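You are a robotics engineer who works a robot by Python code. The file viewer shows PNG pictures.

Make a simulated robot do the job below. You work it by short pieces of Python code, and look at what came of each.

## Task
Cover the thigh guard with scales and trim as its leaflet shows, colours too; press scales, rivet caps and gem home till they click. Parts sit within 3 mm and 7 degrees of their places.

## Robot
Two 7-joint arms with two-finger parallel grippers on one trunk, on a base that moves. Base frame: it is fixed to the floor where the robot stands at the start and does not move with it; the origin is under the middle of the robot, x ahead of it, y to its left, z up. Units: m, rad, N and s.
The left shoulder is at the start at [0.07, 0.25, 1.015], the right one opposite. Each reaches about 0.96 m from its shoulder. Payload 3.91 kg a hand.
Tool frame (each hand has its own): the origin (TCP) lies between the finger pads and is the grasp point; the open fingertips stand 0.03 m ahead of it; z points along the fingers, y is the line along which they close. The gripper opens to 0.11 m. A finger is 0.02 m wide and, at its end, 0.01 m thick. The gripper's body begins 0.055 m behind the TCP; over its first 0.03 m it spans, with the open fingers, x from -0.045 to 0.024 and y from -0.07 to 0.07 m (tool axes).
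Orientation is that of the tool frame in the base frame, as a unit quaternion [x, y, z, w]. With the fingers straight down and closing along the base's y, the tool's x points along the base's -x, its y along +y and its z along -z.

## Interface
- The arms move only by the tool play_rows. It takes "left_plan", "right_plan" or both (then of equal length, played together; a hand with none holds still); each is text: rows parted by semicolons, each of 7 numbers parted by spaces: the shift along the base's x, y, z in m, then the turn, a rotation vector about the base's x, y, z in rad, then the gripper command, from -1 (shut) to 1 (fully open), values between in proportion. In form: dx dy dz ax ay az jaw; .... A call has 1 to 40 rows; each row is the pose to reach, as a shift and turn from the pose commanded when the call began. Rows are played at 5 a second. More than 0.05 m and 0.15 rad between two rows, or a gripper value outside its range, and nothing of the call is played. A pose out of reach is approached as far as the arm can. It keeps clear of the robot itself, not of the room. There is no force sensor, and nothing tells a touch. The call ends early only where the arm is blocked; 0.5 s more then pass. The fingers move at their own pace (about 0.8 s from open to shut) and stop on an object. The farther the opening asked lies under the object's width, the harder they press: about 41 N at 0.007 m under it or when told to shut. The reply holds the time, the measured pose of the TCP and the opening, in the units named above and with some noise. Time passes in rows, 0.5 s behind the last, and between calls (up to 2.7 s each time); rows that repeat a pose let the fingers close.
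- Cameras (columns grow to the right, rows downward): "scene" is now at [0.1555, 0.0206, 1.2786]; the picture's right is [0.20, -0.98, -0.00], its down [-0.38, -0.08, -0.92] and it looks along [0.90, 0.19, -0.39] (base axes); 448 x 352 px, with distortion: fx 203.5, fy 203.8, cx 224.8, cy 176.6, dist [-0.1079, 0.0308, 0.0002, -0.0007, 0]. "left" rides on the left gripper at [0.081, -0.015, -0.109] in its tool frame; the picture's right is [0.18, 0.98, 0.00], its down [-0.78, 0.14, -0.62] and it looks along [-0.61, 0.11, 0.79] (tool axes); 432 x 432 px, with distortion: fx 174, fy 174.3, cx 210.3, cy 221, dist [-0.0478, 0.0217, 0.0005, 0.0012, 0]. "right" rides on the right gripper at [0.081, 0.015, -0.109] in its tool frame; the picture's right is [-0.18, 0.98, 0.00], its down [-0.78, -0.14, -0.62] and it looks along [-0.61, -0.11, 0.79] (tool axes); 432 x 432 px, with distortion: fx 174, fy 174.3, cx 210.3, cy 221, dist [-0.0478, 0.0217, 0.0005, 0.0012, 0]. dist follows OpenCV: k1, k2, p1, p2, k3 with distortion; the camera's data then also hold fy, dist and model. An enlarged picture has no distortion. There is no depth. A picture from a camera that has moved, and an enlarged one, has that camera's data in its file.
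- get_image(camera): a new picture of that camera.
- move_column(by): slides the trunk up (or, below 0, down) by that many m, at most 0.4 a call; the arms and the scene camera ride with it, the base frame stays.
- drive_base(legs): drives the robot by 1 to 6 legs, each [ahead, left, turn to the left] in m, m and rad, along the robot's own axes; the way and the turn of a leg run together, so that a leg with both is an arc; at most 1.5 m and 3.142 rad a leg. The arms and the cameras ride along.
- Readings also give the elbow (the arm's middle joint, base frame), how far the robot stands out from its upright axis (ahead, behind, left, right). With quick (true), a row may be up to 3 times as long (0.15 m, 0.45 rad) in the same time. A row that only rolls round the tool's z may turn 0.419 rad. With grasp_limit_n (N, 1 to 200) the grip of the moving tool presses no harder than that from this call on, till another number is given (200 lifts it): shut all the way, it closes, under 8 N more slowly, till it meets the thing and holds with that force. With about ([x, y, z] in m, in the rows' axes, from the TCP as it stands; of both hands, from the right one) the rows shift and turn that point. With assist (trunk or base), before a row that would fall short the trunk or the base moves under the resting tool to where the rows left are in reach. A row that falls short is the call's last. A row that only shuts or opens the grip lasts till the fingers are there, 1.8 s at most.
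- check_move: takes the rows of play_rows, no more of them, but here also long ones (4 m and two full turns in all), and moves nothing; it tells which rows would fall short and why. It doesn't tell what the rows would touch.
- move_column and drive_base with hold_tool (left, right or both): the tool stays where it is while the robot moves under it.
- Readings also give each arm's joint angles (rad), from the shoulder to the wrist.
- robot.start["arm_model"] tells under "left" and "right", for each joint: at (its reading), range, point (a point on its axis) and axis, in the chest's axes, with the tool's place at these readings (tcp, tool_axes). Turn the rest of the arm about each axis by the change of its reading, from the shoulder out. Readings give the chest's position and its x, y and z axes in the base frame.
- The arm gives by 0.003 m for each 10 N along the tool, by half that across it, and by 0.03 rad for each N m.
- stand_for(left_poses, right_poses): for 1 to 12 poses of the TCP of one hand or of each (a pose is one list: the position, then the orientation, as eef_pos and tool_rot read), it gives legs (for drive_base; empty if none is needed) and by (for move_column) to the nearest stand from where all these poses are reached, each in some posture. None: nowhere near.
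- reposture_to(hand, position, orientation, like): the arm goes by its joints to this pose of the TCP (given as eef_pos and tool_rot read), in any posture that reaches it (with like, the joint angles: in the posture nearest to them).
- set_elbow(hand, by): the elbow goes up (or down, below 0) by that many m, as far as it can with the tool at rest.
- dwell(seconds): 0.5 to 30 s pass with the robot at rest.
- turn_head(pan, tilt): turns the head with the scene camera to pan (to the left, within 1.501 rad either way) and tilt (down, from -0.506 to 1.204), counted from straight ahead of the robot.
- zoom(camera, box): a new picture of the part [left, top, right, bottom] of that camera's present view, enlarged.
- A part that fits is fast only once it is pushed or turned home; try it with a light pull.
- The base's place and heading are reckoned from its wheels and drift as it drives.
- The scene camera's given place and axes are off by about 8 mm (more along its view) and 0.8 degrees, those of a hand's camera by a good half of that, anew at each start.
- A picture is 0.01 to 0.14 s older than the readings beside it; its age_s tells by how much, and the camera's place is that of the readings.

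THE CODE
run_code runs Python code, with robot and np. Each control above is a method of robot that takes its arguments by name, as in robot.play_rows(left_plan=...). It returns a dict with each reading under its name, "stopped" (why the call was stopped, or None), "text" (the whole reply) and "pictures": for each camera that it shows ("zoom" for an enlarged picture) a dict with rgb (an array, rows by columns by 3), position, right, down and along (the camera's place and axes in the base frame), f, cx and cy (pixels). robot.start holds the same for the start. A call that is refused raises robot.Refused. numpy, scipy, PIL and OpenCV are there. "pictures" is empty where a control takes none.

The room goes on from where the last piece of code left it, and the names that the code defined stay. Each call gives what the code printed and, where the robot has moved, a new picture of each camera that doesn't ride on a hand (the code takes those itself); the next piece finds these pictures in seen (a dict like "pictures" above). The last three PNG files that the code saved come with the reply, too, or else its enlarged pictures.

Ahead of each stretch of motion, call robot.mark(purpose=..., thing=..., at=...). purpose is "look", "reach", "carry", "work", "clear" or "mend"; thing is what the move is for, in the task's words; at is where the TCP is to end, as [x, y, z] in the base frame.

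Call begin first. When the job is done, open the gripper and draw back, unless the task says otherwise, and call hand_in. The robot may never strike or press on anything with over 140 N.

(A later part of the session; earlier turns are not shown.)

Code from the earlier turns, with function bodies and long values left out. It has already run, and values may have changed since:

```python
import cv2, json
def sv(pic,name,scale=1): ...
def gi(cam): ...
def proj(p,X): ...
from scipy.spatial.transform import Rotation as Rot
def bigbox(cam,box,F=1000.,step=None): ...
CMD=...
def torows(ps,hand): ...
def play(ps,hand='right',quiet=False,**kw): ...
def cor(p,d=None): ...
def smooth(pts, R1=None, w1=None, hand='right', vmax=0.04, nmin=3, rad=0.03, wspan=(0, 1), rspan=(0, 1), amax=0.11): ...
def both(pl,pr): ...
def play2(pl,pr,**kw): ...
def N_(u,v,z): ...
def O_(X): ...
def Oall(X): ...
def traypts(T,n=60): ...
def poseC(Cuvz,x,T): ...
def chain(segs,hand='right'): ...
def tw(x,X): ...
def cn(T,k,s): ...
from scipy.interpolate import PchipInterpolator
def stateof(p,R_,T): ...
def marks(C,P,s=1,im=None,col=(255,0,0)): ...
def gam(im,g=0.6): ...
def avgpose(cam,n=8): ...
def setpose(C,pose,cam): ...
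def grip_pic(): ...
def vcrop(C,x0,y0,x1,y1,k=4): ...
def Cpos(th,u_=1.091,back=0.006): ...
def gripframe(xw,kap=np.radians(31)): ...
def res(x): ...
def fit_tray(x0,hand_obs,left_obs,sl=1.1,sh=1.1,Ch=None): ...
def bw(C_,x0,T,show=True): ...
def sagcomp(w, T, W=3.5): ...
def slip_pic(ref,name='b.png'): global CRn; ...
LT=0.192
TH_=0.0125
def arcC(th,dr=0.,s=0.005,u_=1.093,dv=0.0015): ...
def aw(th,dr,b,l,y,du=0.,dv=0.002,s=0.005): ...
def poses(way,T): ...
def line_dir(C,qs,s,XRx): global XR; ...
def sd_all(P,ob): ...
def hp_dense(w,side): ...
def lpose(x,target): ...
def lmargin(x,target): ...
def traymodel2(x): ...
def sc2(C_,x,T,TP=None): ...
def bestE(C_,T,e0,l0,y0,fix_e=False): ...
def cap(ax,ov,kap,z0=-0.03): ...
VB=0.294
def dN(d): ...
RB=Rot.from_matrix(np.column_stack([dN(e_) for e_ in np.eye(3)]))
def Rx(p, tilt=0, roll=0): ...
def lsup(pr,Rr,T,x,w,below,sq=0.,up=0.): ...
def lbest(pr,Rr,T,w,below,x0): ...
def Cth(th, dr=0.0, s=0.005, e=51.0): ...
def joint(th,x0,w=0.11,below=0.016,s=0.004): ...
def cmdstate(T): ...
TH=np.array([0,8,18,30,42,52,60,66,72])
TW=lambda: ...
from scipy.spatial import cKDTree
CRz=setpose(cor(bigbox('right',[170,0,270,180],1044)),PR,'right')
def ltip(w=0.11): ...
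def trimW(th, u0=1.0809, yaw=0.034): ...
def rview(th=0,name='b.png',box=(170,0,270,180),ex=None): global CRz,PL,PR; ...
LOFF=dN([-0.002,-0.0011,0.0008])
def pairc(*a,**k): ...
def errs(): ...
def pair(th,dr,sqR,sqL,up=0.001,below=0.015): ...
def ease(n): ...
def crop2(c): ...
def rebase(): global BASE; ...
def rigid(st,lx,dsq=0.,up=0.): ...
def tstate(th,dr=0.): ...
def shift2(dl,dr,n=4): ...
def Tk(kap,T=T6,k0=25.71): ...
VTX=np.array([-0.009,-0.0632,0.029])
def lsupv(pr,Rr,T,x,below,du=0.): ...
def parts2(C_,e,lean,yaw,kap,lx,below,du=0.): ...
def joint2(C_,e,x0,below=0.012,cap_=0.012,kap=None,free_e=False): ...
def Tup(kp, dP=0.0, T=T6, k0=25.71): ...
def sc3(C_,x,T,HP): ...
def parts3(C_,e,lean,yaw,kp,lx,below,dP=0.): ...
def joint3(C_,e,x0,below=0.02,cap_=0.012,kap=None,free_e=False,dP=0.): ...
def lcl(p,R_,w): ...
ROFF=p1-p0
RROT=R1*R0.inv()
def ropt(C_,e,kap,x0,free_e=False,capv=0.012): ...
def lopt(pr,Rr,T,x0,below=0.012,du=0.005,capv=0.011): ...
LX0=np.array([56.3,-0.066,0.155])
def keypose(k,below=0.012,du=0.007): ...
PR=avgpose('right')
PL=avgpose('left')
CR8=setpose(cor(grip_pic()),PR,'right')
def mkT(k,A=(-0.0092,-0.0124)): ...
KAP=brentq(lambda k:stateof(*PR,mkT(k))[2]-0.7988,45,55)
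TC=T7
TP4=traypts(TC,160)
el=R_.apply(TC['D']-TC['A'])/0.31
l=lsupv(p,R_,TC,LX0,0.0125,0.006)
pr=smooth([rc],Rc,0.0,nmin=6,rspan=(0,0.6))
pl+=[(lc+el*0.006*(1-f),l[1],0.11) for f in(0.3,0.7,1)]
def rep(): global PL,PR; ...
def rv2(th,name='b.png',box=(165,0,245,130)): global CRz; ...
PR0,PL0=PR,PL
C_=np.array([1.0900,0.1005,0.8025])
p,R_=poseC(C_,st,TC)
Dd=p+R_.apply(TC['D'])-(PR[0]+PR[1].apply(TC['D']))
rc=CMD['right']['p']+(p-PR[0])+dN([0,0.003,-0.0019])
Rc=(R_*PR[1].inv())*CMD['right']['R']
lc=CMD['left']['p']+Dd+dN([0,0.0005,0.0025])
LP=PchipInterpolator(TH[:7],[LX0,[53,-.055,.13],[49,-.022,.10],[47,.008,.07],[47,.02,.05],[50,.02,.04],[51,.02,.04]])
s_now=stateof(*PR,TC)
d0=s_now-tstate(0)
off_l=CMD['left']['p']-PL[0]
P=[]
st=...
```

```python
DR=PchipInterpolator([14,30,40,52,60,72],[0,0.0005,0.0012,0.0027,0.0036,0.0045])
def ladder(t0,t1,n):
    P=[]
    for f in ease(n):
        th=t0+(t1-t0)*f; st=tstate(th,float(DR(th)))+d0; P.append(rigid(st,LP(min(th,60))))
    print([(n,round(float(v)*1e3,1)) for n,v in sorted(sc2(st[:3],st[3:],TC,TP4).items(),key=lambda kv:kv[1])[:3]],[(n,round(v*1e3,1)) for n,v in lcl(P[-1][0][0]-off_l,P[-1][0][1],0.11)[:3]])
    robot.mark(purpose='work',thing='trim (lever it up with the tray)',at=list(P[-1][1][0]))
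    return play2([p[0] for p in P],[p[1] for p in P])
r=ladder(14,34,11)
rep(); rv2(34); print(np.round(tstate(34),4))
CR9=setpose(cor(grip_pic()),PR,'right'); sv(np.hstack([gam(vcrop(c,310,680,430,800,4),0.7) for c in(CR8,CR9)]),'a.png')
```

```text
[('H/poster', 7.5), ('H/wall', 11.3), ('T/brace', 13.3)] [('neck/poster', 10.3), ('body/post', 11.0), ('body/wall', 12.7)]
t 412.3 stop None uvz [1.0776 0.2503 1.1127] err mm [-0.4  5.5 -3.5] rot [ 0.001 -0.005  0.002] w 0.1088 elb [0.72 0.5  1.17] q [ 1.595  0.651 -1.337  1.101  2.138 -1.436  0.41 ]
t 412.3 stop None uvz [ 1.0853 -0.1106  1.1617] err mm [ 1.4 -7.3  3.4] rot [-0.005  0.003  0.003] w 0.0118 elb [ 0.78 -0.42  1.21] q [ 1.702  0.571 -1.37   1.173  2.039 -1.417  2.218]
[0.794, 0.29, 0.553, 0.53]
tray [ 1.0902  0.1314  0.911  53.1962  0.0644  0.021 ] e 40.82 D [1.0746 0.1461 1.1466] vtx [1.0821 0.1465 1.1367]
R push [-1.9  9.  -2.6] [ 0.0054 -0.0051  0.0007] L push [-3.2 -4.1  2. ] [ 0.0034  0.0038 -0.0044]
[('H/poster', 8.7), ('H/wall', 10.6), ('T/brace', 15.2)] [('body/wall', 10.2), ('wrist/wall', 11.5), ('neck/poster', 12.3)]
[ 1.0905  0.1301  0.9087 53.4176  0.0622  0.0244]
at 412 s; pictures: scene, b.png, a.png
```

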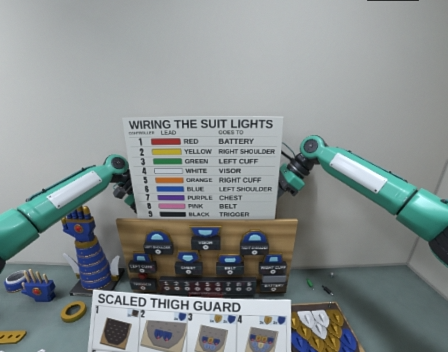

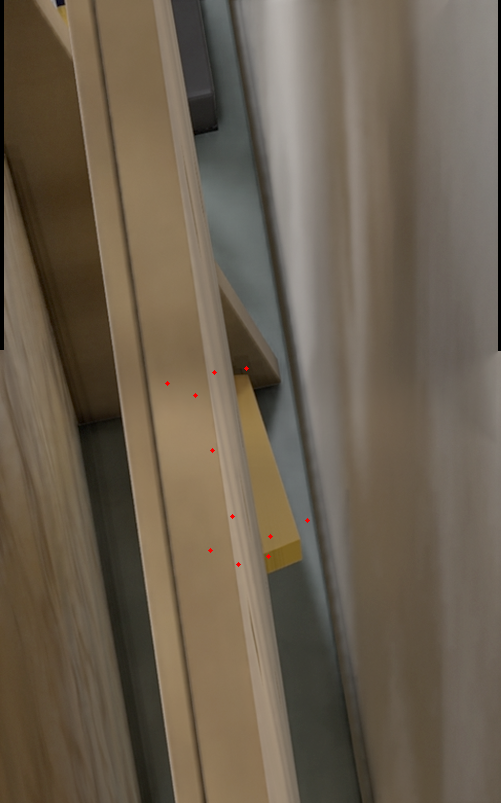

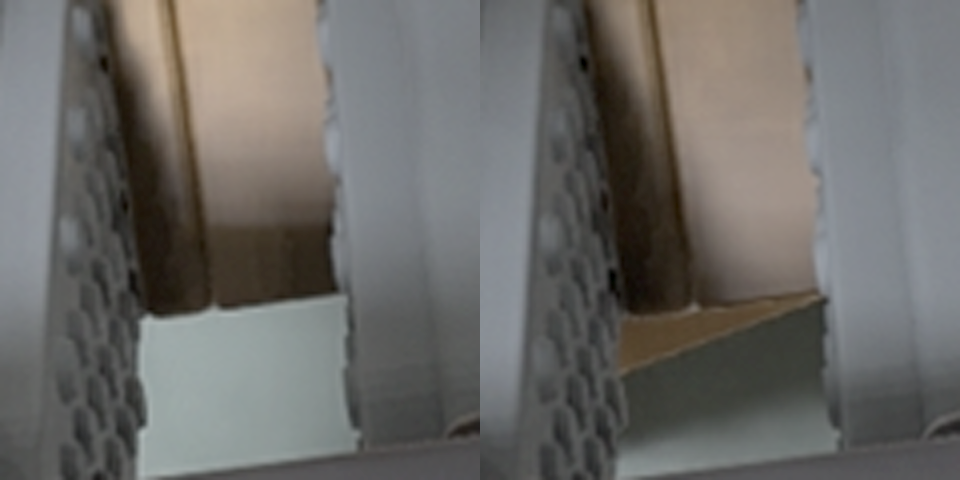

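```python
def st2(c,x0,y0,x1,y1,kx=8,ky=3):
    a=c['rgb'][y0:y1,x0:x1].astype(float); a=cv2.resize(a,None,fx=kx,fy=ky,interpolation=cv2.INTER_CUBIC); g=a.mean(2,keepdims=True); b=cv2.GaussianBlur(g,(0,0),25)[...,None]
    return np.clip((a-b)*3+128,0,255).astype(np.uint8)
sv(np.hstack([st2(c,310,120,380,480) for c in(CR8,CR9)]),'a.png')
Zs=np.mean([cor(bigbox('right',[190,60,230,130],1044))['rgb'].astype(float) for _ in range(6)],0).astype(np.uint8); sv(cv2.resize(gam(Zs,0.65),None,fx=2.5,fy=2.5,interpolation=cv2.INTER_CUBIC),'c.png')
```

```text
at 412 s; pictures: a.png, c.png
```

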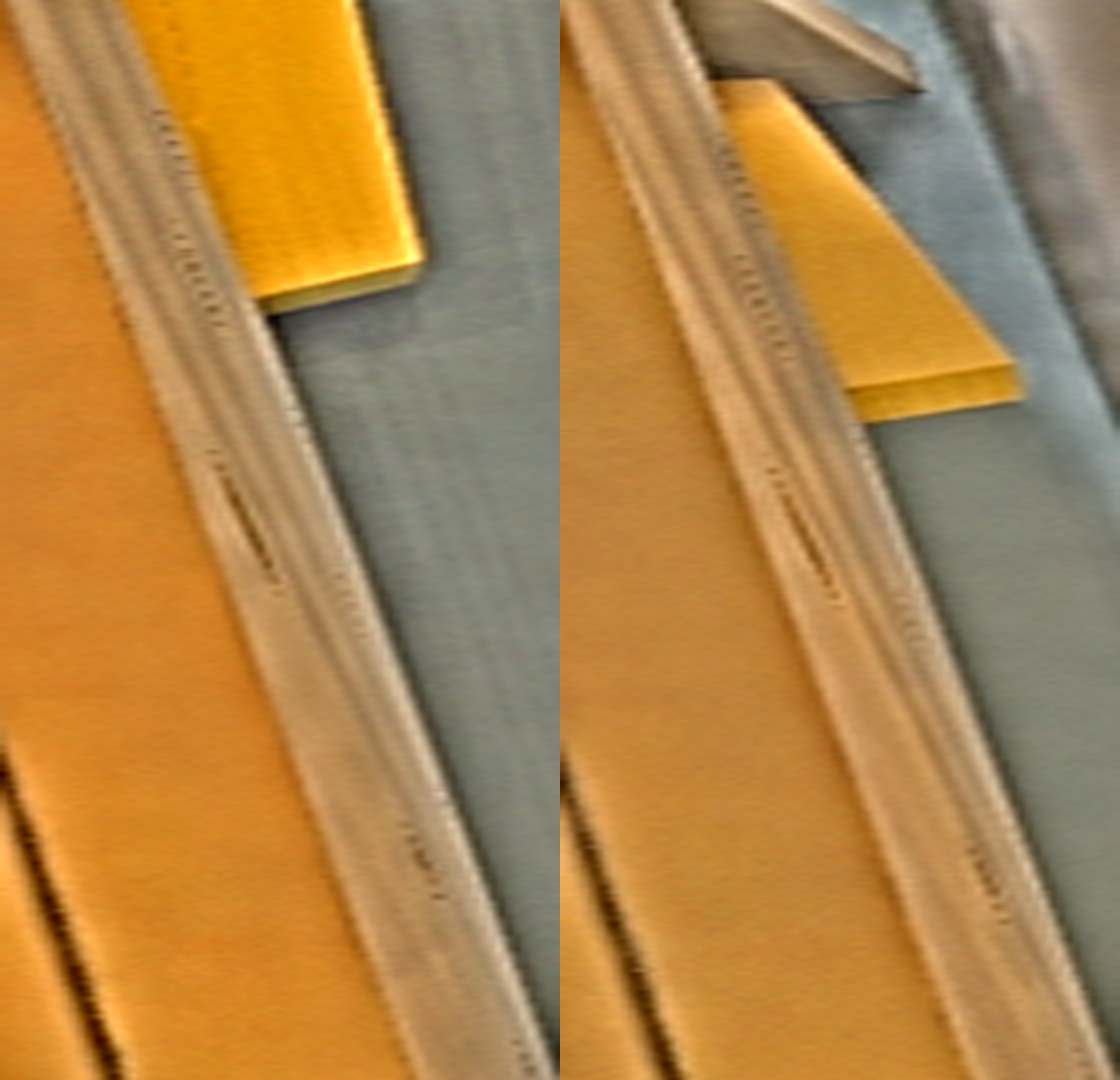

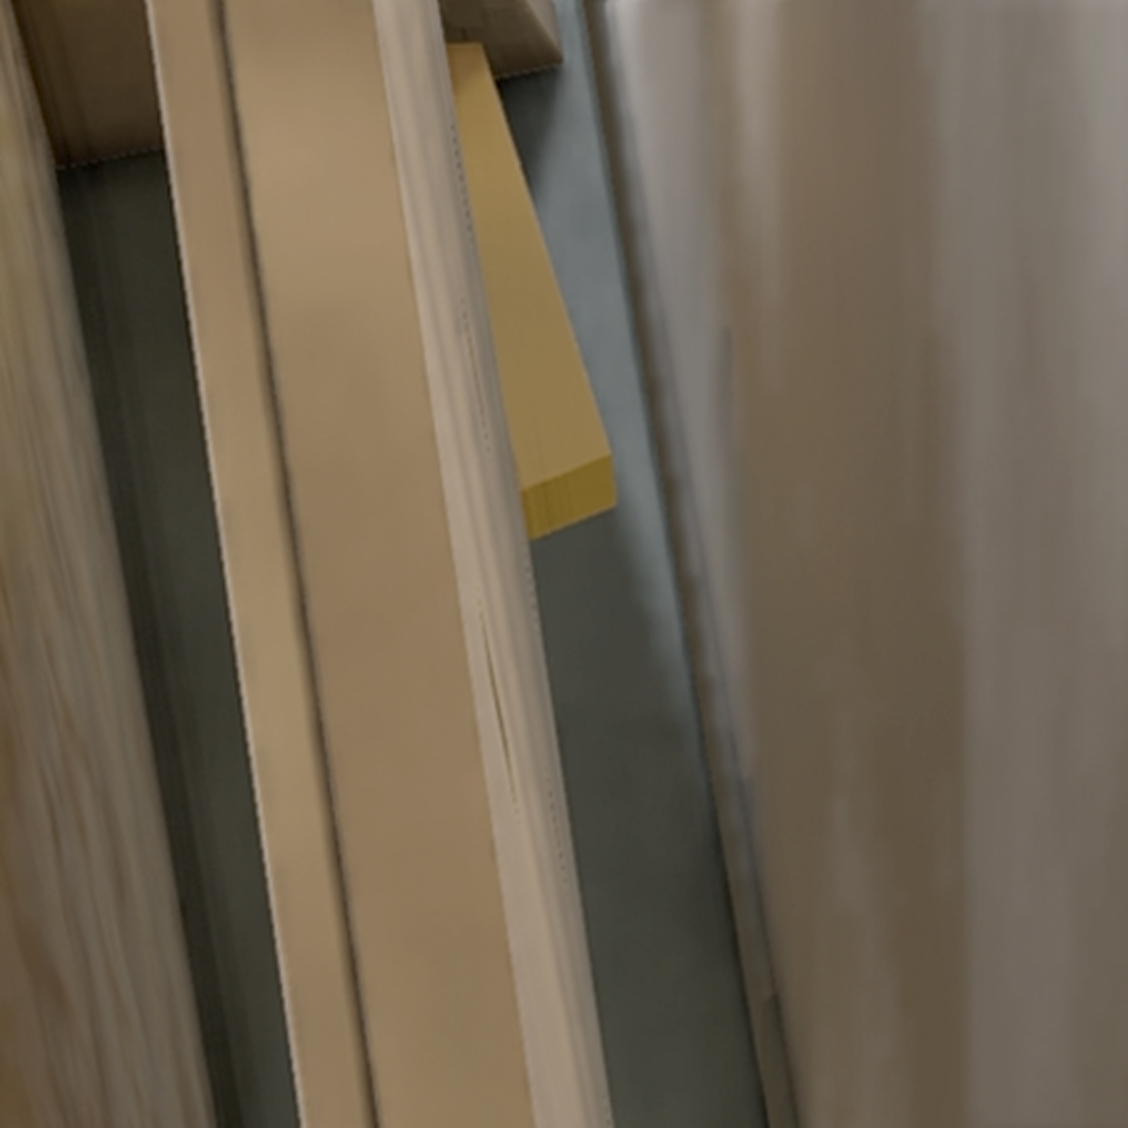

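```python
DR=PchipInterpolator([14,30,34,40,56,72],[0,0.0005,0.00075,0.0011,0.0022,0.003])
r=ladder(34,56,12)
rep(); rv2(55.5,box=(165,0,255,130)); print(np.round(tstate(56),4))
CR10=setpose(cor(grip_pic()),PR,'right'); sv(np.hstack([st2(c,310,120,380,480,5,2) for c in(CR8,CR9,CR10)]),'a.png')
```

```text
[('H/poster', 8.0), ('H/wall', 11.6), ('H/post', 13.7)] [('body/post', 11.9), ('neck/poster', 12.0), ('body/wall', 13.3)]
t 414.9 stop None uvz [1.0791 0.2593 1.17  ] err mm [1.3 5.5 2. ] rot [-0.015 -0.004  0.002] w 0.1089 elb [0.73 0.49 1.21] q [ 1.7    0.627 -1.356  1.042  2.135 -1.527  0.464]
t 414.9 stop None uvz [ 1.0853 -0.1012  1.1568] err mm [ 1.9 -6.9  2.8] rot [ 0.007 -0.002  0.005] w 0.0118 elb [ 0.77 -0.44  1.18] q [ 1.607  0.602 -1.283  1.197  2.129 -1.318  2.19 ]
[0.794, 0.29, 0.544, 0.542]
tray [ 1.0888  0.1841  0.9658 41.8415  0.0475  0.0365] e 29.47 D [1.0758 0.1521 1.1998] vtx [1.0822 0.1538 1.1905]
R push [-1.9  8.9 -1.9] [-0.0082 -0.0005 -0.0029] L push [-1.4 -3.4 -3.3] [ 0.0181  0.0018 -0.005 ]
[('H/poster', 9.9), ('H/wall', 10.8), ('H/post', 14.8)] [('body/wall', 12.6), ('body/post', 12.8), ('neck/poster', 13.0)]
[ 1.0889  0.1796  0.9594 42.8605  0.0406  0.0413]
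at 415 s; pictures: scene, b.png, a.png
```

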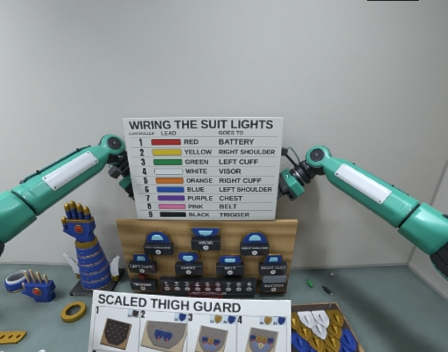

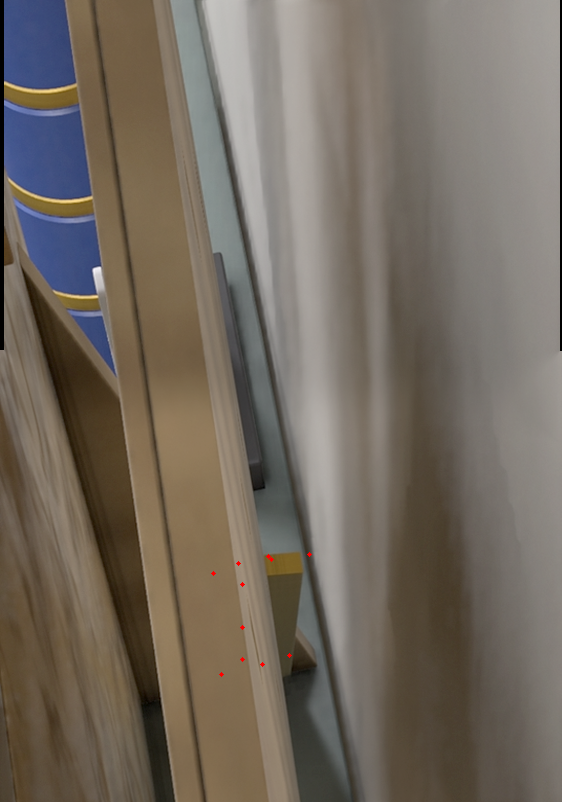

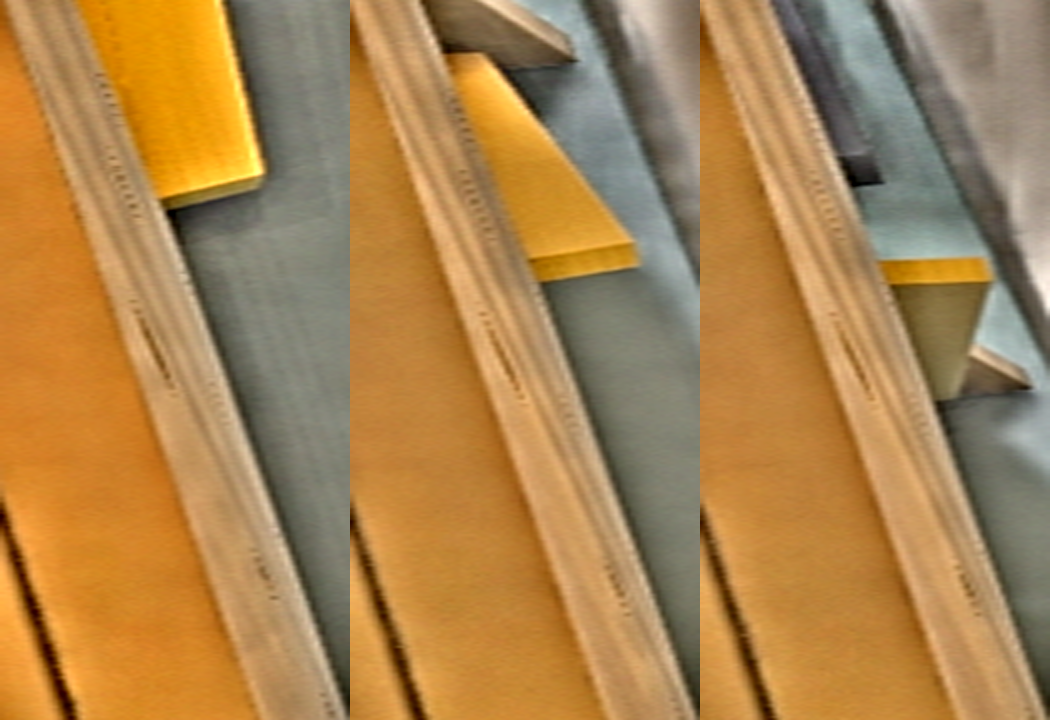

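```python
KAP=48.93; TC=mkT(KAP); T4=TC; TP4=traypts(TC,160); SS=0.006
s_now=stateof(*PR,TC); print(np.round(s_now,4),s_now[3]+37.34-KAP,[np.round(Cth(t,0,SS,30),4) for t in(56,57,58)])
xr=[0.04,0.04]
for th,e in((60,28),(66,24),(70,21.5),(72,20.5),(73.5,19.5)):
    C_=Cth(th,0,SS,e); C_[0]=1.0885; xr,c1=ropt(C_,e,KAP,xr,True); print(th,np.round(C_,4),np.round(xr,3),c1)
FT=np.array([0,-0.055,0.03])
def lhook(u_,v_,z_,p,tilt=-0.03,roll=0.03,w=0.11):
    R_=Rx(p,tilt,roll); return N_(u_,v_,z_)-R_.apply([0,-w/2,0.03]),R_,w
def tedge(th): t=np.radians(th); return np.array([VB-TH_*np.sin(t)-LT*np.cos(t),0.798+LT*np.sin(t)])
for th in(70,72,73.5):
    ed=tedge(th)
    for p in(78,81,84):
        l=lhook(1.070,ed[0]-0.002,ed[1]-0.010,p); print(th,np.round(ed,4),p,[(n,round(v*1e3,1)) for n,v in lcl(*l)[:4]])
```

```text
[ 1.0889  0.1814  0.9612 41.8415  0.0475  0.0365] 30.251527968642655 [array([1.0899, 0.1812, 0.9605]), array([1.0898, 0.184 , 0.9623]), array([1.0897, 0.1867, 0.964 ])]
60 [1.0885 0.1924 0.9673] [0.031 0.043 0.274] [('H/poster', np.float64(12.0)), ('H/wall', np.float64(12.0)), ('H/post', np.float64(15.4))]
66 [1.0885 0.21   0.9758] [0.029 0.044 0.227] [('H/poster', np.float64(12.0)), ('H/wall', np.float64(12.0)), ('H/post', np.float64(13.6))]
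70 [1.0885 0.2222 0.9805] [0.037 0.043 0.192] [('H/poster', np.float64(11.4)), ('H/board', np.float64(11.9)), ('H/wall', np.float64(12.0))]
72 [1.0885 0.2285 0.9825] [0.023 0.041 0.184] [('H/poster', np.float64(7.9)), ('H/board', np.float64(8.7)), ('H/wall', np.float64(9.3))]
73.5 [1.0885 0.2332 0.9838] [0.02  0.036 0.178] [('H/poster', np.float64(5.3)), ('H/board', np.float64(6.0)), ('H/wall', np.float64(6.6))]
70 [0.2166 0.9784] 78 [('bracket/board', -0.2), ('wrist/wall', 6.0), ('neck/board', 9.0), ('cam/board', 9.3)]
70 [0.2166 0.9784] 81 [('bracket/board', 4.1), ('wrist/wall', 6.0), ('neck/board', 9.0), ('cam/board', 9.7)]
70 [0.2166 0.9784] 84 [('bracket/poster', 4.4), ('wrist/wall', 6.0), ('bracket/board', 7.9), ('neck/board', 9.0)]
72 [0.2228 0.9806] 78 [('bracket/board', 2.0), ('wrist/wall', 6.0), ('neck/board', 9.0), ('cam/board', 9.4)]
72 [0.2228 0.9806] 81 [('wrist/wall', 6.0), ('bracket/board', 6.2), ('neck/board', 9.0), ('cam/board', 9.7)]
72 [0.2228 0.9806] 84 [('wrist/wall', 6.0), ('neck/board', 9.0), ('cam/board', 9.7), ('bracket/board', 10.1)]
73.5 [0.2275 0.9821] 78 [('bracket/board', 3.5), ('wrist/wall', 6.0), ('neck/board', 9.0), ('cam/board', 9.6)]
73.5 [0.2275 0.9821] 81 [('wrist/wall', 6.0), ('bracket/board', 7.7), ('neck/board', 9.0), ('cam/board', 9.7)]
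73.5 [0.2275 0.9821] 84 [('wrist/wall', 6.0), ('neck/board', 9.0), ('cam/board', 9.7), ('body/wall', 10.7)]
at 415 s; pictures: none, as the robot has not moved
```

```python
TH2=[56,60,66,71.5]; E_=PchipInterpolator(TH2,[30.25,27.4,22.8,18.8]); LN=PchipInterpolator(TH2,[.0475,.04,.033,.028]); YW=PchipInterpolator(TH2,[.0365,.04,.042,.042])
def st1(th):
    C_=Cth(th,0,SS,30); C_[0]=1.0889-0.0007*(th-56)/15.5; return np.r_[C_,E_(th)-37.34+KAP,LN(th),YW(th)]
o0=CMD['right']['p']-PR[0]; w0=(CMD['right']['R']*PR[1].inv()).as_rotvec()
oA=dN([-0.0015,0.0022,0.0]); wA=dN([-0.017,-0.002,-0.002]); oB=dN([-0.0015,0.001,0.0005]); wB=dN([-0.011,-0.003,-0.002])
pr=[]
for f in ease(4):
    s=st1(56); p,R_=poseC(s[:3],s[3:],TC); pr.append((p+o0*(1-f)+oA*f,Rot.from_rotvec(w0*(1-f)+wA*f)*R_,0.0))
for f in ease(12):
    s=st1(56+15.5*f); p,R_=poseC(s[:3],s[3:],TC); pr.append((p+oA*(1-f)+oB*f,Rot.from_rotvec(wA*(1-f)+wB*f)*R_,0.0))
lp=lhook(1.070,0.252,1.008,82); c=CMD['left']
seg1=[(c['p']+dN([0,0.011,0.002])*f,c['R'],0.11) for f in(0.12,0.4,0.8)]
pl=chain([seg1,lambda:smooth([c['p']+dN([0,0.028,-0.005]),lp[0]+LOFF],lp[1],0.11,hand='left',vmax=0.025,rad=0.02,nmin=13)],'left')
pl,pr=both(pl,pr); print(len(pl))
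for (a,b) in list(zip(pl,pr))[2:]:
    kd=cKDTree(Oall(b[0]+b[1].apply(TP4))); print(O_(a[0]),[(n,round(v*1e3,1)) for n,v in lcl(a[0]-LOFF,a[1],0.11)[:2]],round(kd.query(Oall(a[0]+a[1].apply(hp_dense(0.11,-1))))[0].min()*1e3,1))
print(robot.check_move(left_plan=torows(pl,'left'),right_plan=torows(pr,'right'))['text'])
```

```text
16
[1.0734 0.2262 1.1696] [('body/wall', 11.7), ('wrist/wall', 12.8)] 1.0
[1.0734 0.2289 1.1687] [('body/wall', 11.7), ('wrist/wall', 12.6)] 4.1
[1.0734 0.2362 1.1661] [('body/wall', 11.6), ('wrist/wall', 12.2)] 10.3
[1.0733 0.2454 1.1588] [('body/wall', 11.5), ('wrist/wall', 11.7)] 17.5
[1.0731 0.2535 1.1462] [('wrist/wall', 11.1), ('body/wall', 11.6)] 22.5
[1.0727 0.2611 1.1307] [('wrist/wall', 10.5), ('body/wall', 11.7)] 25.7
[1.0724 0.2692 1.1139] [('wrist/wall', 9.7), ('body/wall', 11.7)] 28.2
[1.072  0.2775 1.0968] [('wrist/wall', 9.0), ('body/wall', 11.5)] 29.4
[1.0716 0.2857 1.08  ] [('wrist/wall', 8.3), ('body/wall', 11.3)] 29.4
[1.0713 0.2932 1.0645] [('wrist/wall', 7.6), ('body/wall', 11.2)] 28.5
[1.071  0.2997 1.0509] [('wrist/wall', 6.9), ('body/wall', 11.0)] 27.0
[1.0708 0.3049 1.0403] [('wrist/wall', 6.5), ('body/wall', 10.9)] 25.4
[1.0706 0.3083 1.0333] [('wrist/wall', 6.1), ('body/wall', 10.8)] 24.1
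[1.0705 0.3095 1.0308] [('wrist/wall', 6.0), ('body/wall', 10.7)] 23.6
every row is in reach
at 415 s; pictures: scene
```

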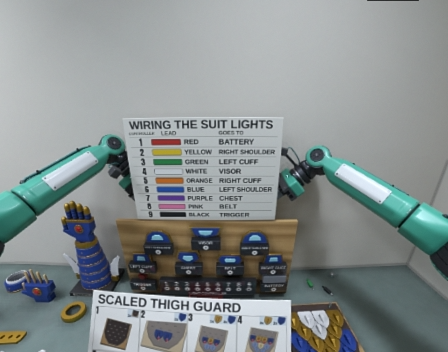

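```python
robot.mark(purpose='work',thing='trim (lever it up with the tray)',at=list(pr[-1][0]))
r=play2(pl,pr)
rep(); rv2(71.5,box=(165,0,255,150)); print(np.round(st1(71.5),4)); print('far tip',O_(PL[0]+PL[1].apply(FT)))
CR11=setpose(cor(grip_pic()),PR,'right'); sv(np.hstack([st2(c,310,120,380,480,5,2) for c in(CR8,CR10,CR11)]),'a.png')
s=gi('left'); sv(cv2.resize(gam(s['rgb']),None,fx=2,fy=2,interpolation=cv2.INTER_CUBIC),'c.png')
```

```text
t 418.6 stop None uvz [1.0714 0.3463 1.0285] err mm [ 0.1  0.6 -2.3] rot [-0.006 -0.003 -0.002] w 0.1103 elb [0.72 0.5  1.2 ] q [ 1.684  0.653 -1.616  1.101  1.78  -1.588  0.414]
t 418.6 stop None uvz [ 1.0872 -0.0892  1.1094] err mm [ 1.9 -0.2 -0.3] rot [0.014 0.006 0.002] w 0.0118 elb [ 0.77 -0.44  1.12] q [ 1.443  0.616 -1.194  1.22   2.218 -1.194  2.096]
[0.798, 0.29, 0.548, 0.549]
tray [ 1.091   0.2279  0.9822 30.2872  0.0249  0.0445] e 18.7 D [1.0813 0.1527 1.2062] vtx [1.0774 0.2425 1.0077]
R push [-3.8  0.2  0.9] [-0.0129 -0.006   0.0004] L push [-0.5 -0.   3.4] [ 0.0063  0.0055 -0.0004]
[('H/poster', 5.8), ('H/wall', 6.4), ('H/board', 11.3)] [('wrist/wall', 8.6), ('body/wall', 12.8), ('neck/wall', 18.8)]
[ 1.0882  0.2269  0.982  30.39    0.028   0.042 ]
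far tip [1.0686 0.2508 1.0057]
at 419 s; pictures: scene, b.png, a.png, c.png
```

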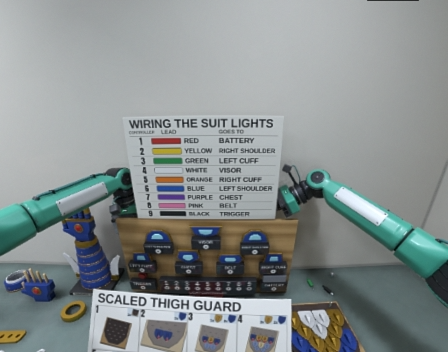

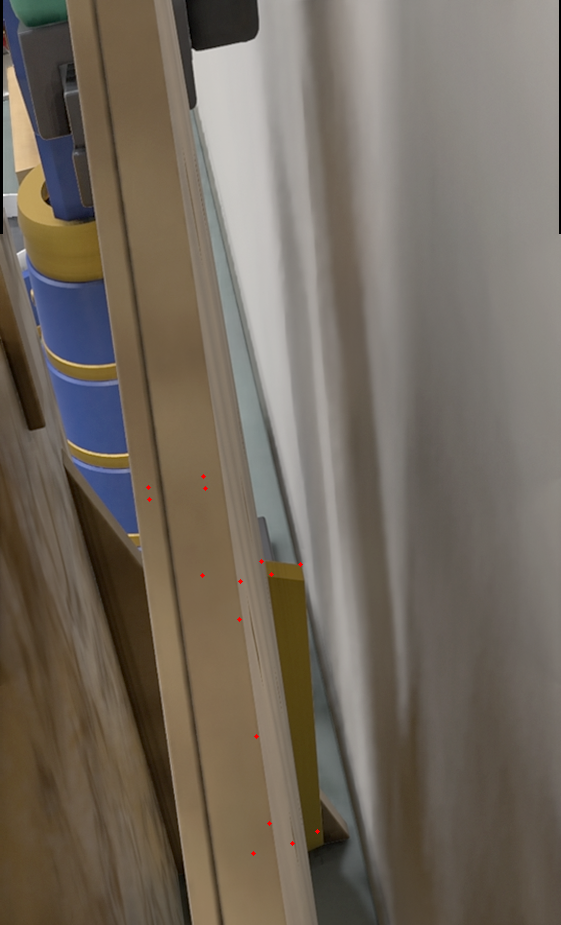

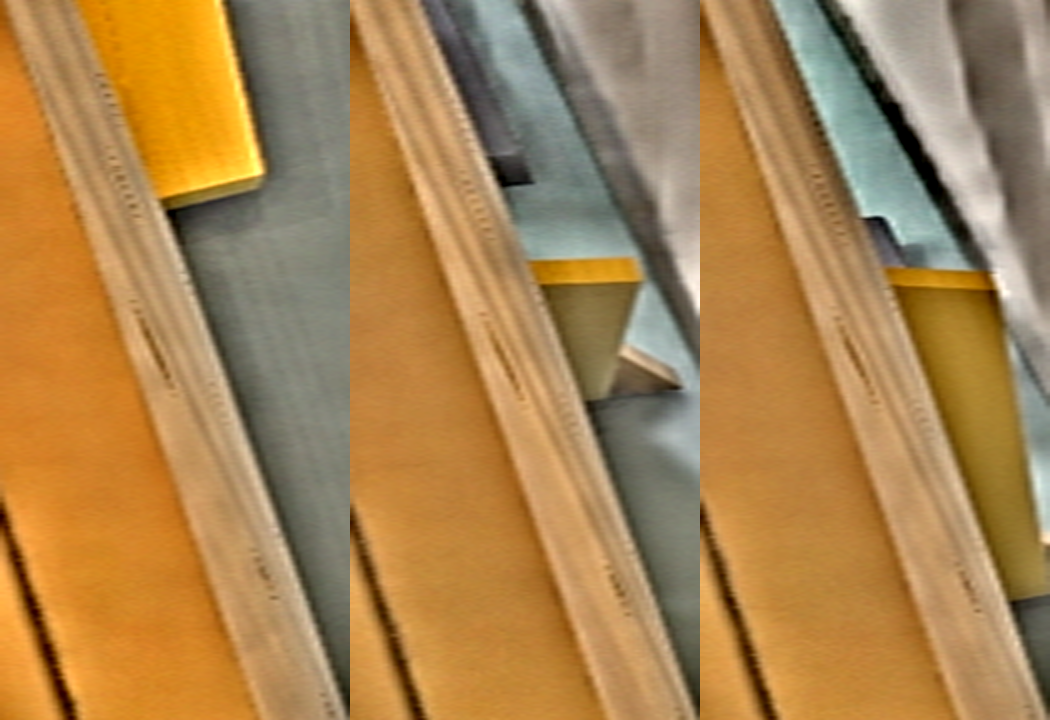

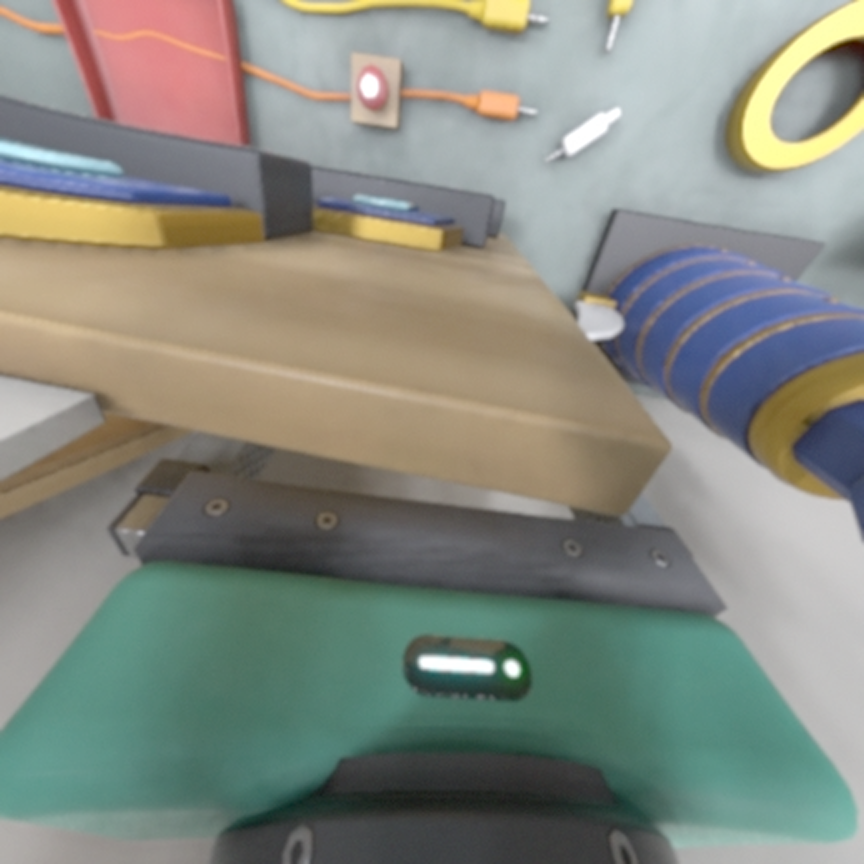

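```python
offp=CMD['left']['p']-PL[0]; offR=CMD['left']['R']*PL[1].inv()
def lcmd(l): return l[0]+offp,offR*l[1]
way=[lhook(1.0725,0.2150,0.997,83.5,-0.018,0.03),lhook(1.0725,0.2145,0.969,83.5,-0.018,0.03)]
for l in way: print([(n,round(v*1e3,1)) for n,v in lcl(*l)[:4]])
pl=smooth([lcmd(l)[0] for l in way],lcmd(way[0])[1],0.11,hand='left',vmax=0.012,rad=0.012,rspan=(0,0.5))
kd=cKDTree(Oall(PR[0]+PR[1].apply(traypts(TC,600))))
for p,R_,w in pl: print(O_(p-offp+(offR.inv()*R_).apply(FT)),round(kd.query(Oall(p-offp+(offR.inv()*R_).apply(hp_dense(0.11,-1))))[0].min()*1e3,1))
robot.mark(purpose='reach',thing='trim',at=list(pl[-1][0]))
r=play(pl,'left')
rep(); rv2(71.5,box=(165,0,255,150)); print('far tip',O_(PL[0]+PL[1].apply(FT)))
```

```text
[('bracket/poster', 5.9), ('wrist/wall', 6.2), ('body/wall', 9.8), ('neck/poster', 13.7)]
[('bracket/poster', 5.4), ('wrist/wall', 6.2), ('bracket/board', 7.4), ('cam/board', 8.8)]
[1.0689 0.2488 1.0052] 19.0
[1.0695 0.2433 1.0038] 13.5
[1.0703 0.2355 1.0018] 6.2
[1.0713 0.2262 0.9994] 2.5
[1.0722 0.2176 0.9942] 0.9
[1.0725 0.2148 0.985 ] 0.7
[1.0725 0.2146 0.9768] 0.5
[1.0725 0.2145 0.9711] 0.3
[1.0725 0.2145 0.969 ] 0.5
t 420.6 stop None uvz [1.0756 0.3062 1.0005] err mm [-0.8 -2.6  4.5] rot [-0.026 -0.01  -0.004] w 0.1103 elb [0.74 0.48 1.18] q [ 1.648  0.602 -1.627  1.122  1.756 -1.529  0.475]
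tray [ 1.0925  0.226   0.982  30.2847  0.0254  0.053 ] e 18.69 D [1.0821 0.1508 1.206 ] vtx [1.0811 0.2034 0.9812]
R push [-2.3  1.9  1.1] [-0.013  -0.0054  0.009 ] L push [-0.4  2.3 -5.5] [0.0274 0.0101 0.0018]
[('H/poster', 7.1), ('H/wall', 8.3), ('H/board', 11.0)] [('bracket/poster', 5.8), ('wrist/wall', 7.1), ('neck/board', 9.3)]
far tip [1.0724 0.2116 0.9791]
at 421 s; pictures: scene, b.png
```

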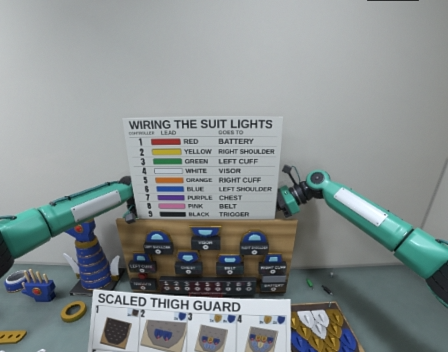

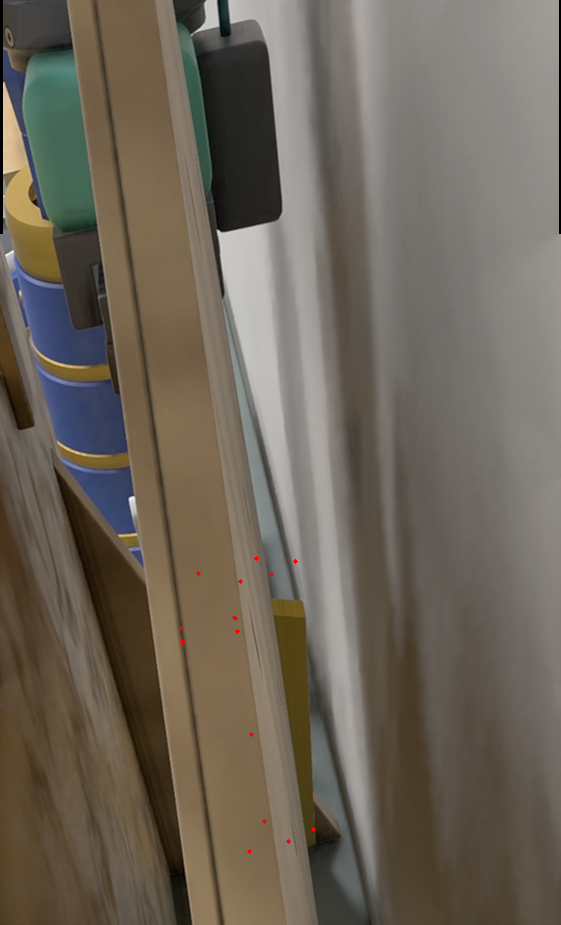

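```python
CR12=setpose(cor(grip_pic()),PR,'right'); sv(np.hstack([st2(c,310,120,380,480,7,3) for c in(CR11,CR12)]),'a.png')
Zs=np.mean([cor(bigbox('right',[185,60,235,145],1044))['rgb'].astype(float) for _ in range(6)],0).astype(np.uint8); sv(cv2.resize(gam(Zs,0.6),None,fx=2.2,fy=2.2,interpolation=cv2.INTER_CUBIC),'c.png')
for th in(64,65,66,67,68): print(th,np.round(proj(CRz,trimW(th)[[2,3,4]]),0).ravel(),np.round(tedge(th),4))
s=gi('left'); sv(cv2.resize(gam(s['rgb']),None,fx=2,fy=2,interpolation=cv2.INTER_CUBIC),'b.png')
```

```text
64 [313. 828. 308. 621. 270. 620.] [0.1986 0.9706]
65 [313. 828. 307. 612. 268. 611.] [0.2015 0.972 ]
66 [313. 828. 305. 604. 266. 603.] [0.2045 0.9734]
67 [313. 829. 303. 596. 264. 594.] [0.2075 0.9747]
68 [313. 829. 301. 588. 262. 586.] [0.2105 0.976 ]
at 421 s; pictures: a.png, c.png, b.png
```

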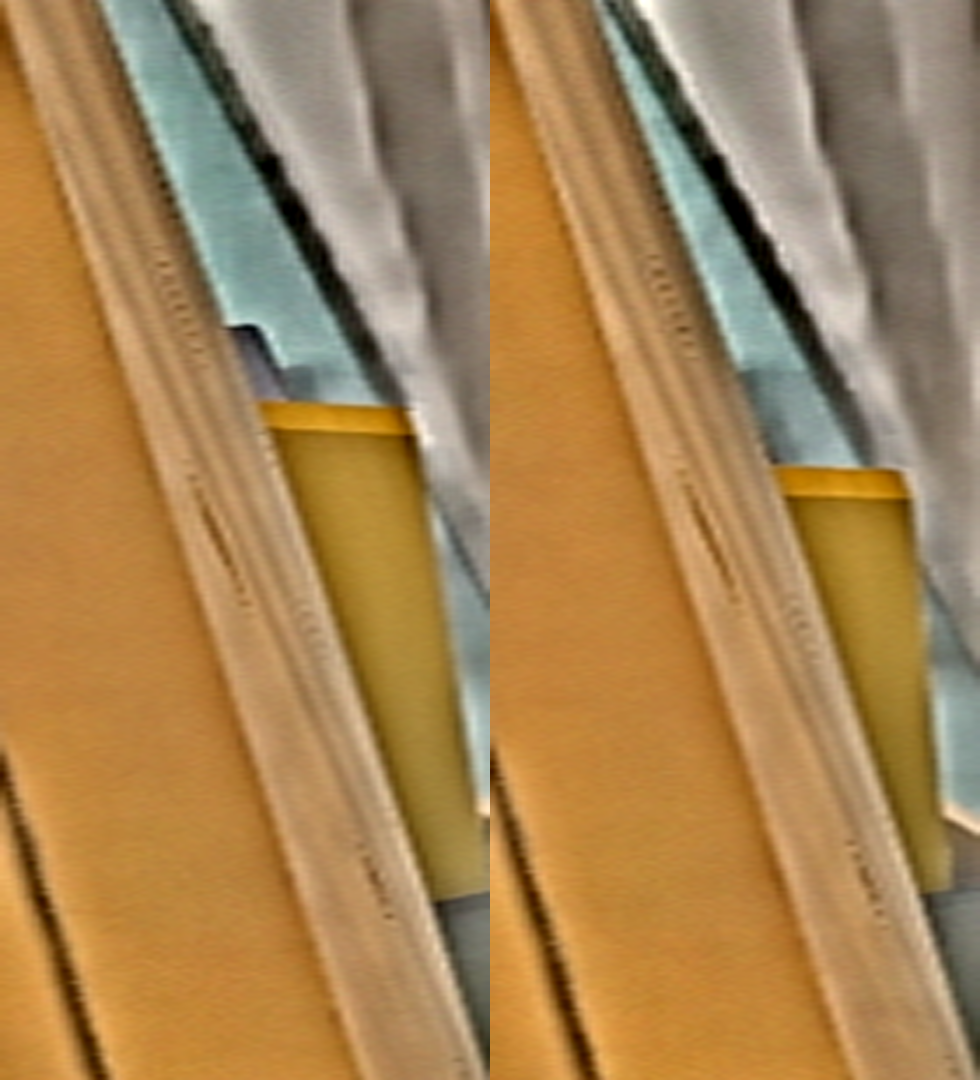

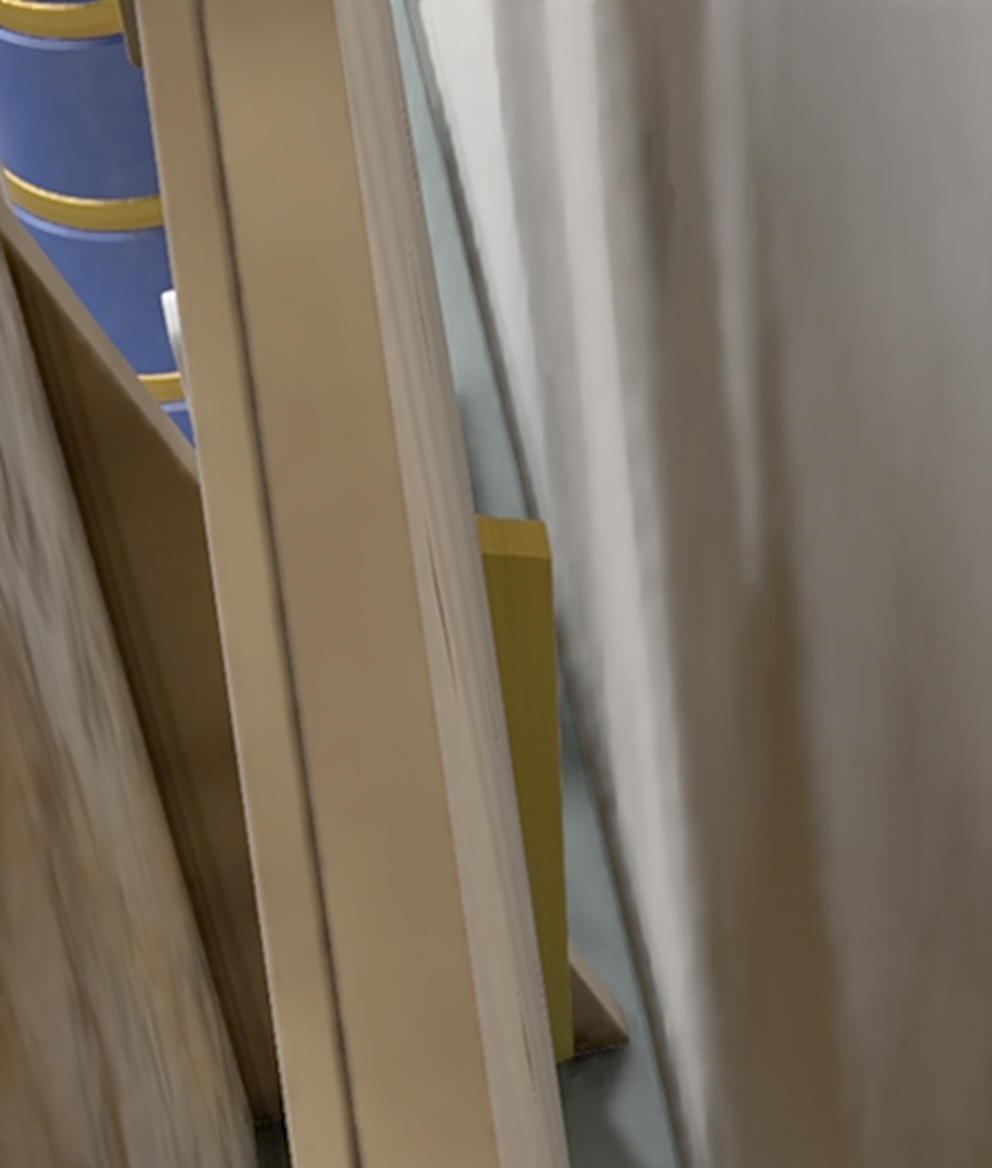

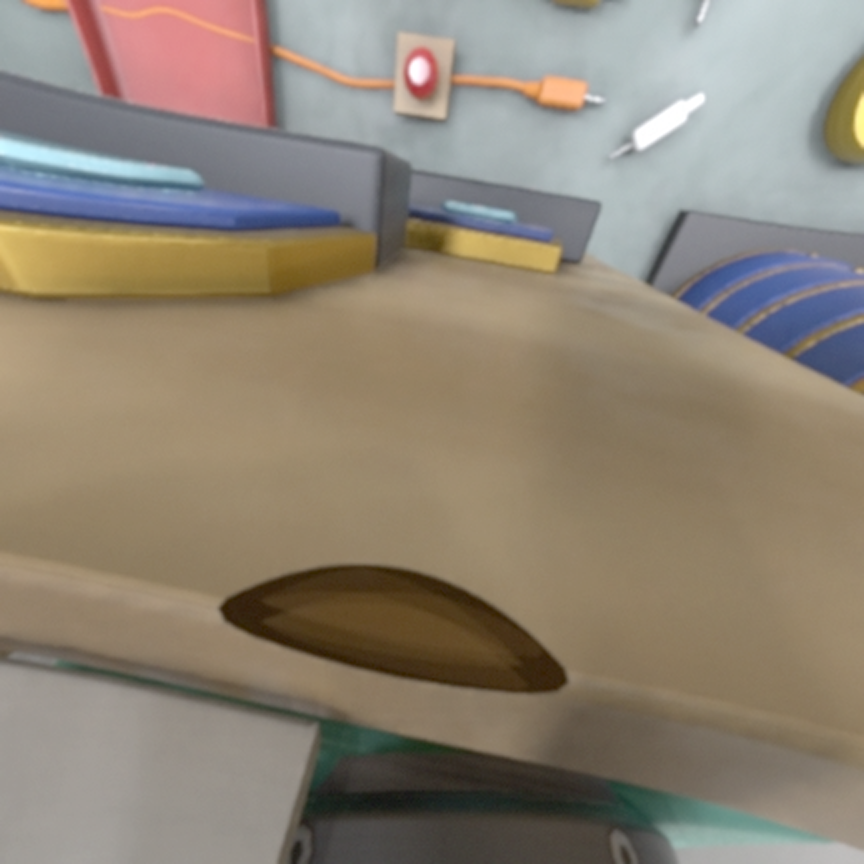

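```python
def tpt(th,s=0.0064): t=np.radians(th); return np.r_[0,tedge(th)+s*np.array([np.sin(t),np.cos(t)])]
L0=dict(CMD['left']); pl=[]
for f in ease(5):
    th=66.4+4*f; pl.append((L0['p']+dN(tpt(th)-tpt(66.4)+np.array([-0.0012,-0.0005,0.0018])*f),L0['R'],0.11))
robot.mark(purpose='work',thing='trim (draw it upright with a fingertip)',at=list(pl[-1][0]))
r=play(pl,'left')
rep(); rv2(70.4,box=(165,0,255,150)); print('far tip',O_(PL[0]+PL[1].apply(FT)),tpt(70.4))
```

```text
t 422.0 stop None uvz [1.075  0.3177 1.006 ] err mm [ 0.2 -2.8  3.7] rot [-0.022 -0.009 -0.009] w 0.1103 elb [0.73 0.49 1.18] q [ 1.653  0.616 -1.623  1.122  1.754 -1.545  0.459]
tray [ 1.0903  0.2261  0.9797 30.7811  0.0285  0.0456] e 19.19 D [1.0798 0.1528 1.2043] vtx [1.079  0.2146 0.9841]
R push [-2.2  0.9  0.4] [-0.0042 -0.0028  0.0018] L push [ 0.2  2.9 -2.4] [0.0235 0.0066 0.0043]
[('H/poster', 6.0), ('H/wall', 8.1), ('H/board', 12.1)] [('wrist/wall', 8.2), ('neck/board', 8.6), ('body/wall', 11.7)]
far tip [1.0703 0.223  0.9821] [0.     0.2238 0.981 ]
at 422 s; pictures: scene, b.png
```

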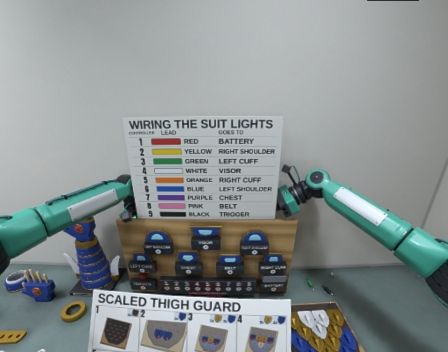

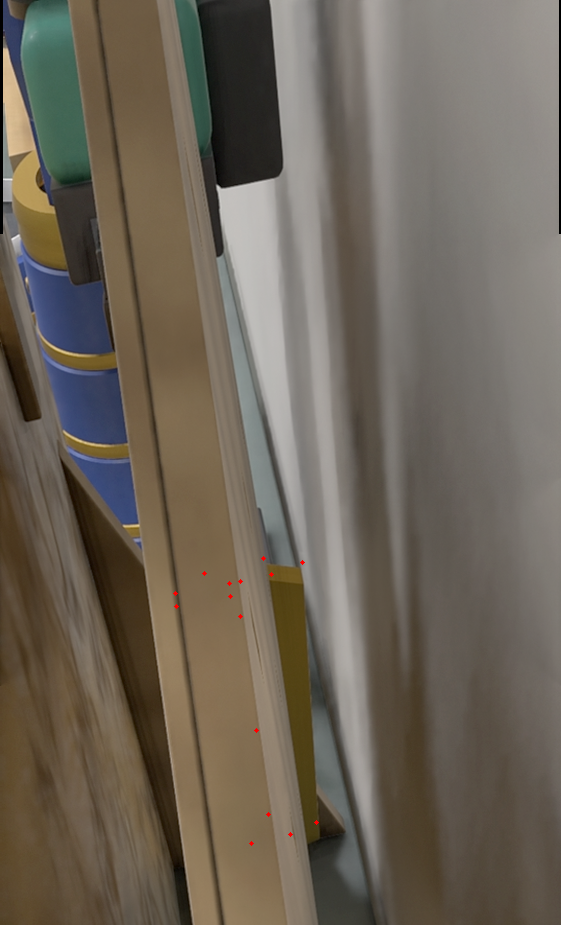

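```python
Cp=np.array([1.056,0.17,0.98]); xr,c1=ropt(Cp,30,KAP,[0.03,-0.04]); print(np.round(xr,3),c1)
s_now=stateof(*PR,TC); o0=CMD['right']['p']-PR[0]; w0=(CMD['right']['R']*PR[1].inv()).as_rotvec(); wF=dN([0.011,-0.004,0])
KS=PchipInterpolator([0,0.25,0.6,1],[s_now,s_now+[0,-0.006,0.003,0.6,0,0],[1.078,0.196,0.984,24-37.34+KAP,0.03,0.01],[*Cp,30-37.34+KAP,xr[0],xr[1]]])
pr=[];pl=[]; n=14; L0=dict(CMD['left']); tip0=L0['p']+L0['R'].apply(FT); Rl0=L0['R']
for i,f in enumerate(ease(n)):
    s=KS(f); p,R_=poseC(s[:3],s[3:],TC); g=min(1,(i+1)/3); pr.append((p+o0*(1-g)+ROFF*g,Rot.from_rotvec(w0*(1-g)+wF*g)*R_,0.0))
    th=69.8+16.7*f; Rl_=Rx(83.5+5*f,-0.018,0.03)*Rx(83.5,-0.018,0.03).inv()*Rl0
    pl.append((tip0+dN(tpt(th)-tpt(69.8)+np.array([0,-0.0025,0.001])*f)-Rl_.apply(FT),Rl_,0.11))
    if i%3==1: print([(k,round(float(v)*1e3,1)) for k,v in sorted(sc2(s[:3],s[3:],TC,TP4).items(),key=lambda kv:kv[1])[:2]],[(k,round(v*1e3,1)) for k,v in lcl(*pl[-1])[:2]],round(cKDTree(Oall(p+R_.apply(TP4))).query(Oall(pl[-1][0]+Rl_.apply(hp_dense(0.11,-1))))[0].min()*1e3,1))
robot.mark(purpose='work',thing='trim (draw it upright with a fingertip)',at=list(pl[-1][0]))
r=play2(pl,pr)
rep(); rv2(86.5,box=(175,0,275,150)); print('far tip',O_(PL[0]+PL[1].apply(FT)),tpt(86.5))
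```

```text
[ 0.    -0.022  0.299] [('H/post', np.float64(12.0)), ('H/poster', np.float64(13.1)), ('H/wall', np.float64(13.3))]
[('H/poster', 6.5), ('H/wall', 8.1)] [('wrist/wall', 6.8), ('neck/board', 9.2)] 2.0
[('H/wall', 8.1), ('H/poster', 11.3)] [('wrist/wall', 6.8), ('body/wall', 10.9)] 13.4
[('H/wall', 6.9), ('H/poster', 19.6)] [('wrist/wall', 6.8), ('body/wall', 10.9)] 52.2
[('H/wall', 9.7), ('H/post', 14.5)] [('wrist/wall', 6.8), ('body/wall', 10.9)] 84.7
[('H/wall', 11.2), ('H/post', 11.8)] [('wrist/wall', 6.8), ('body/wall', 10.9)] 97.7
t 425.2 stop None uvz [1.0731 0.3696 1.019 ] err mm [ 0.4 -0.3  1.1] rot [-0.015 -0.001 -0.011] w 0.1103 elb [0.73 0.5  1.2 ] q [ 1.682  0.649 -1.642  1.091  1.691 -1.611  0.396]
t 425.2 stop None uvz [ 1.0825 -0.1139  1.1742] err mm [ 2.3  1.8 -1. ] rot [-0.004  0.002 -0.002] w 0.0119 elb [ 0.78 -0.43  1.18] q [ 1.618  0.586 -1.248  1.126  2.175 -1.431  2.154]
[0.8, 0.29, 0.548, 0.536]
tray [ 1.0585  0.1728  0.9822 41.1501  0.0005 -0.0166] e 29.56 D [1.0582 0.1408 1.2165] vtx [1.0802 0.2677 0.9923]
R push [-1.7 -0.9  1.9] [ 0.0033 -0.0037  0.0049] L push [-1.3  1.5 -1.4] [0.0145 0.0003 0.0076]
[('H/wall', 10.7), ('H/post', 12.7), ('H/poster', 14.0)] [('wrist/wall', 5.5), ('body/wall', 9.5), ('finger/gaunt', 12.5)]
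far tip [1.0715 0.2762 0.9912] [0.     0.2762 0.99  ]
at 425 s; pictures: scene, b.png
```

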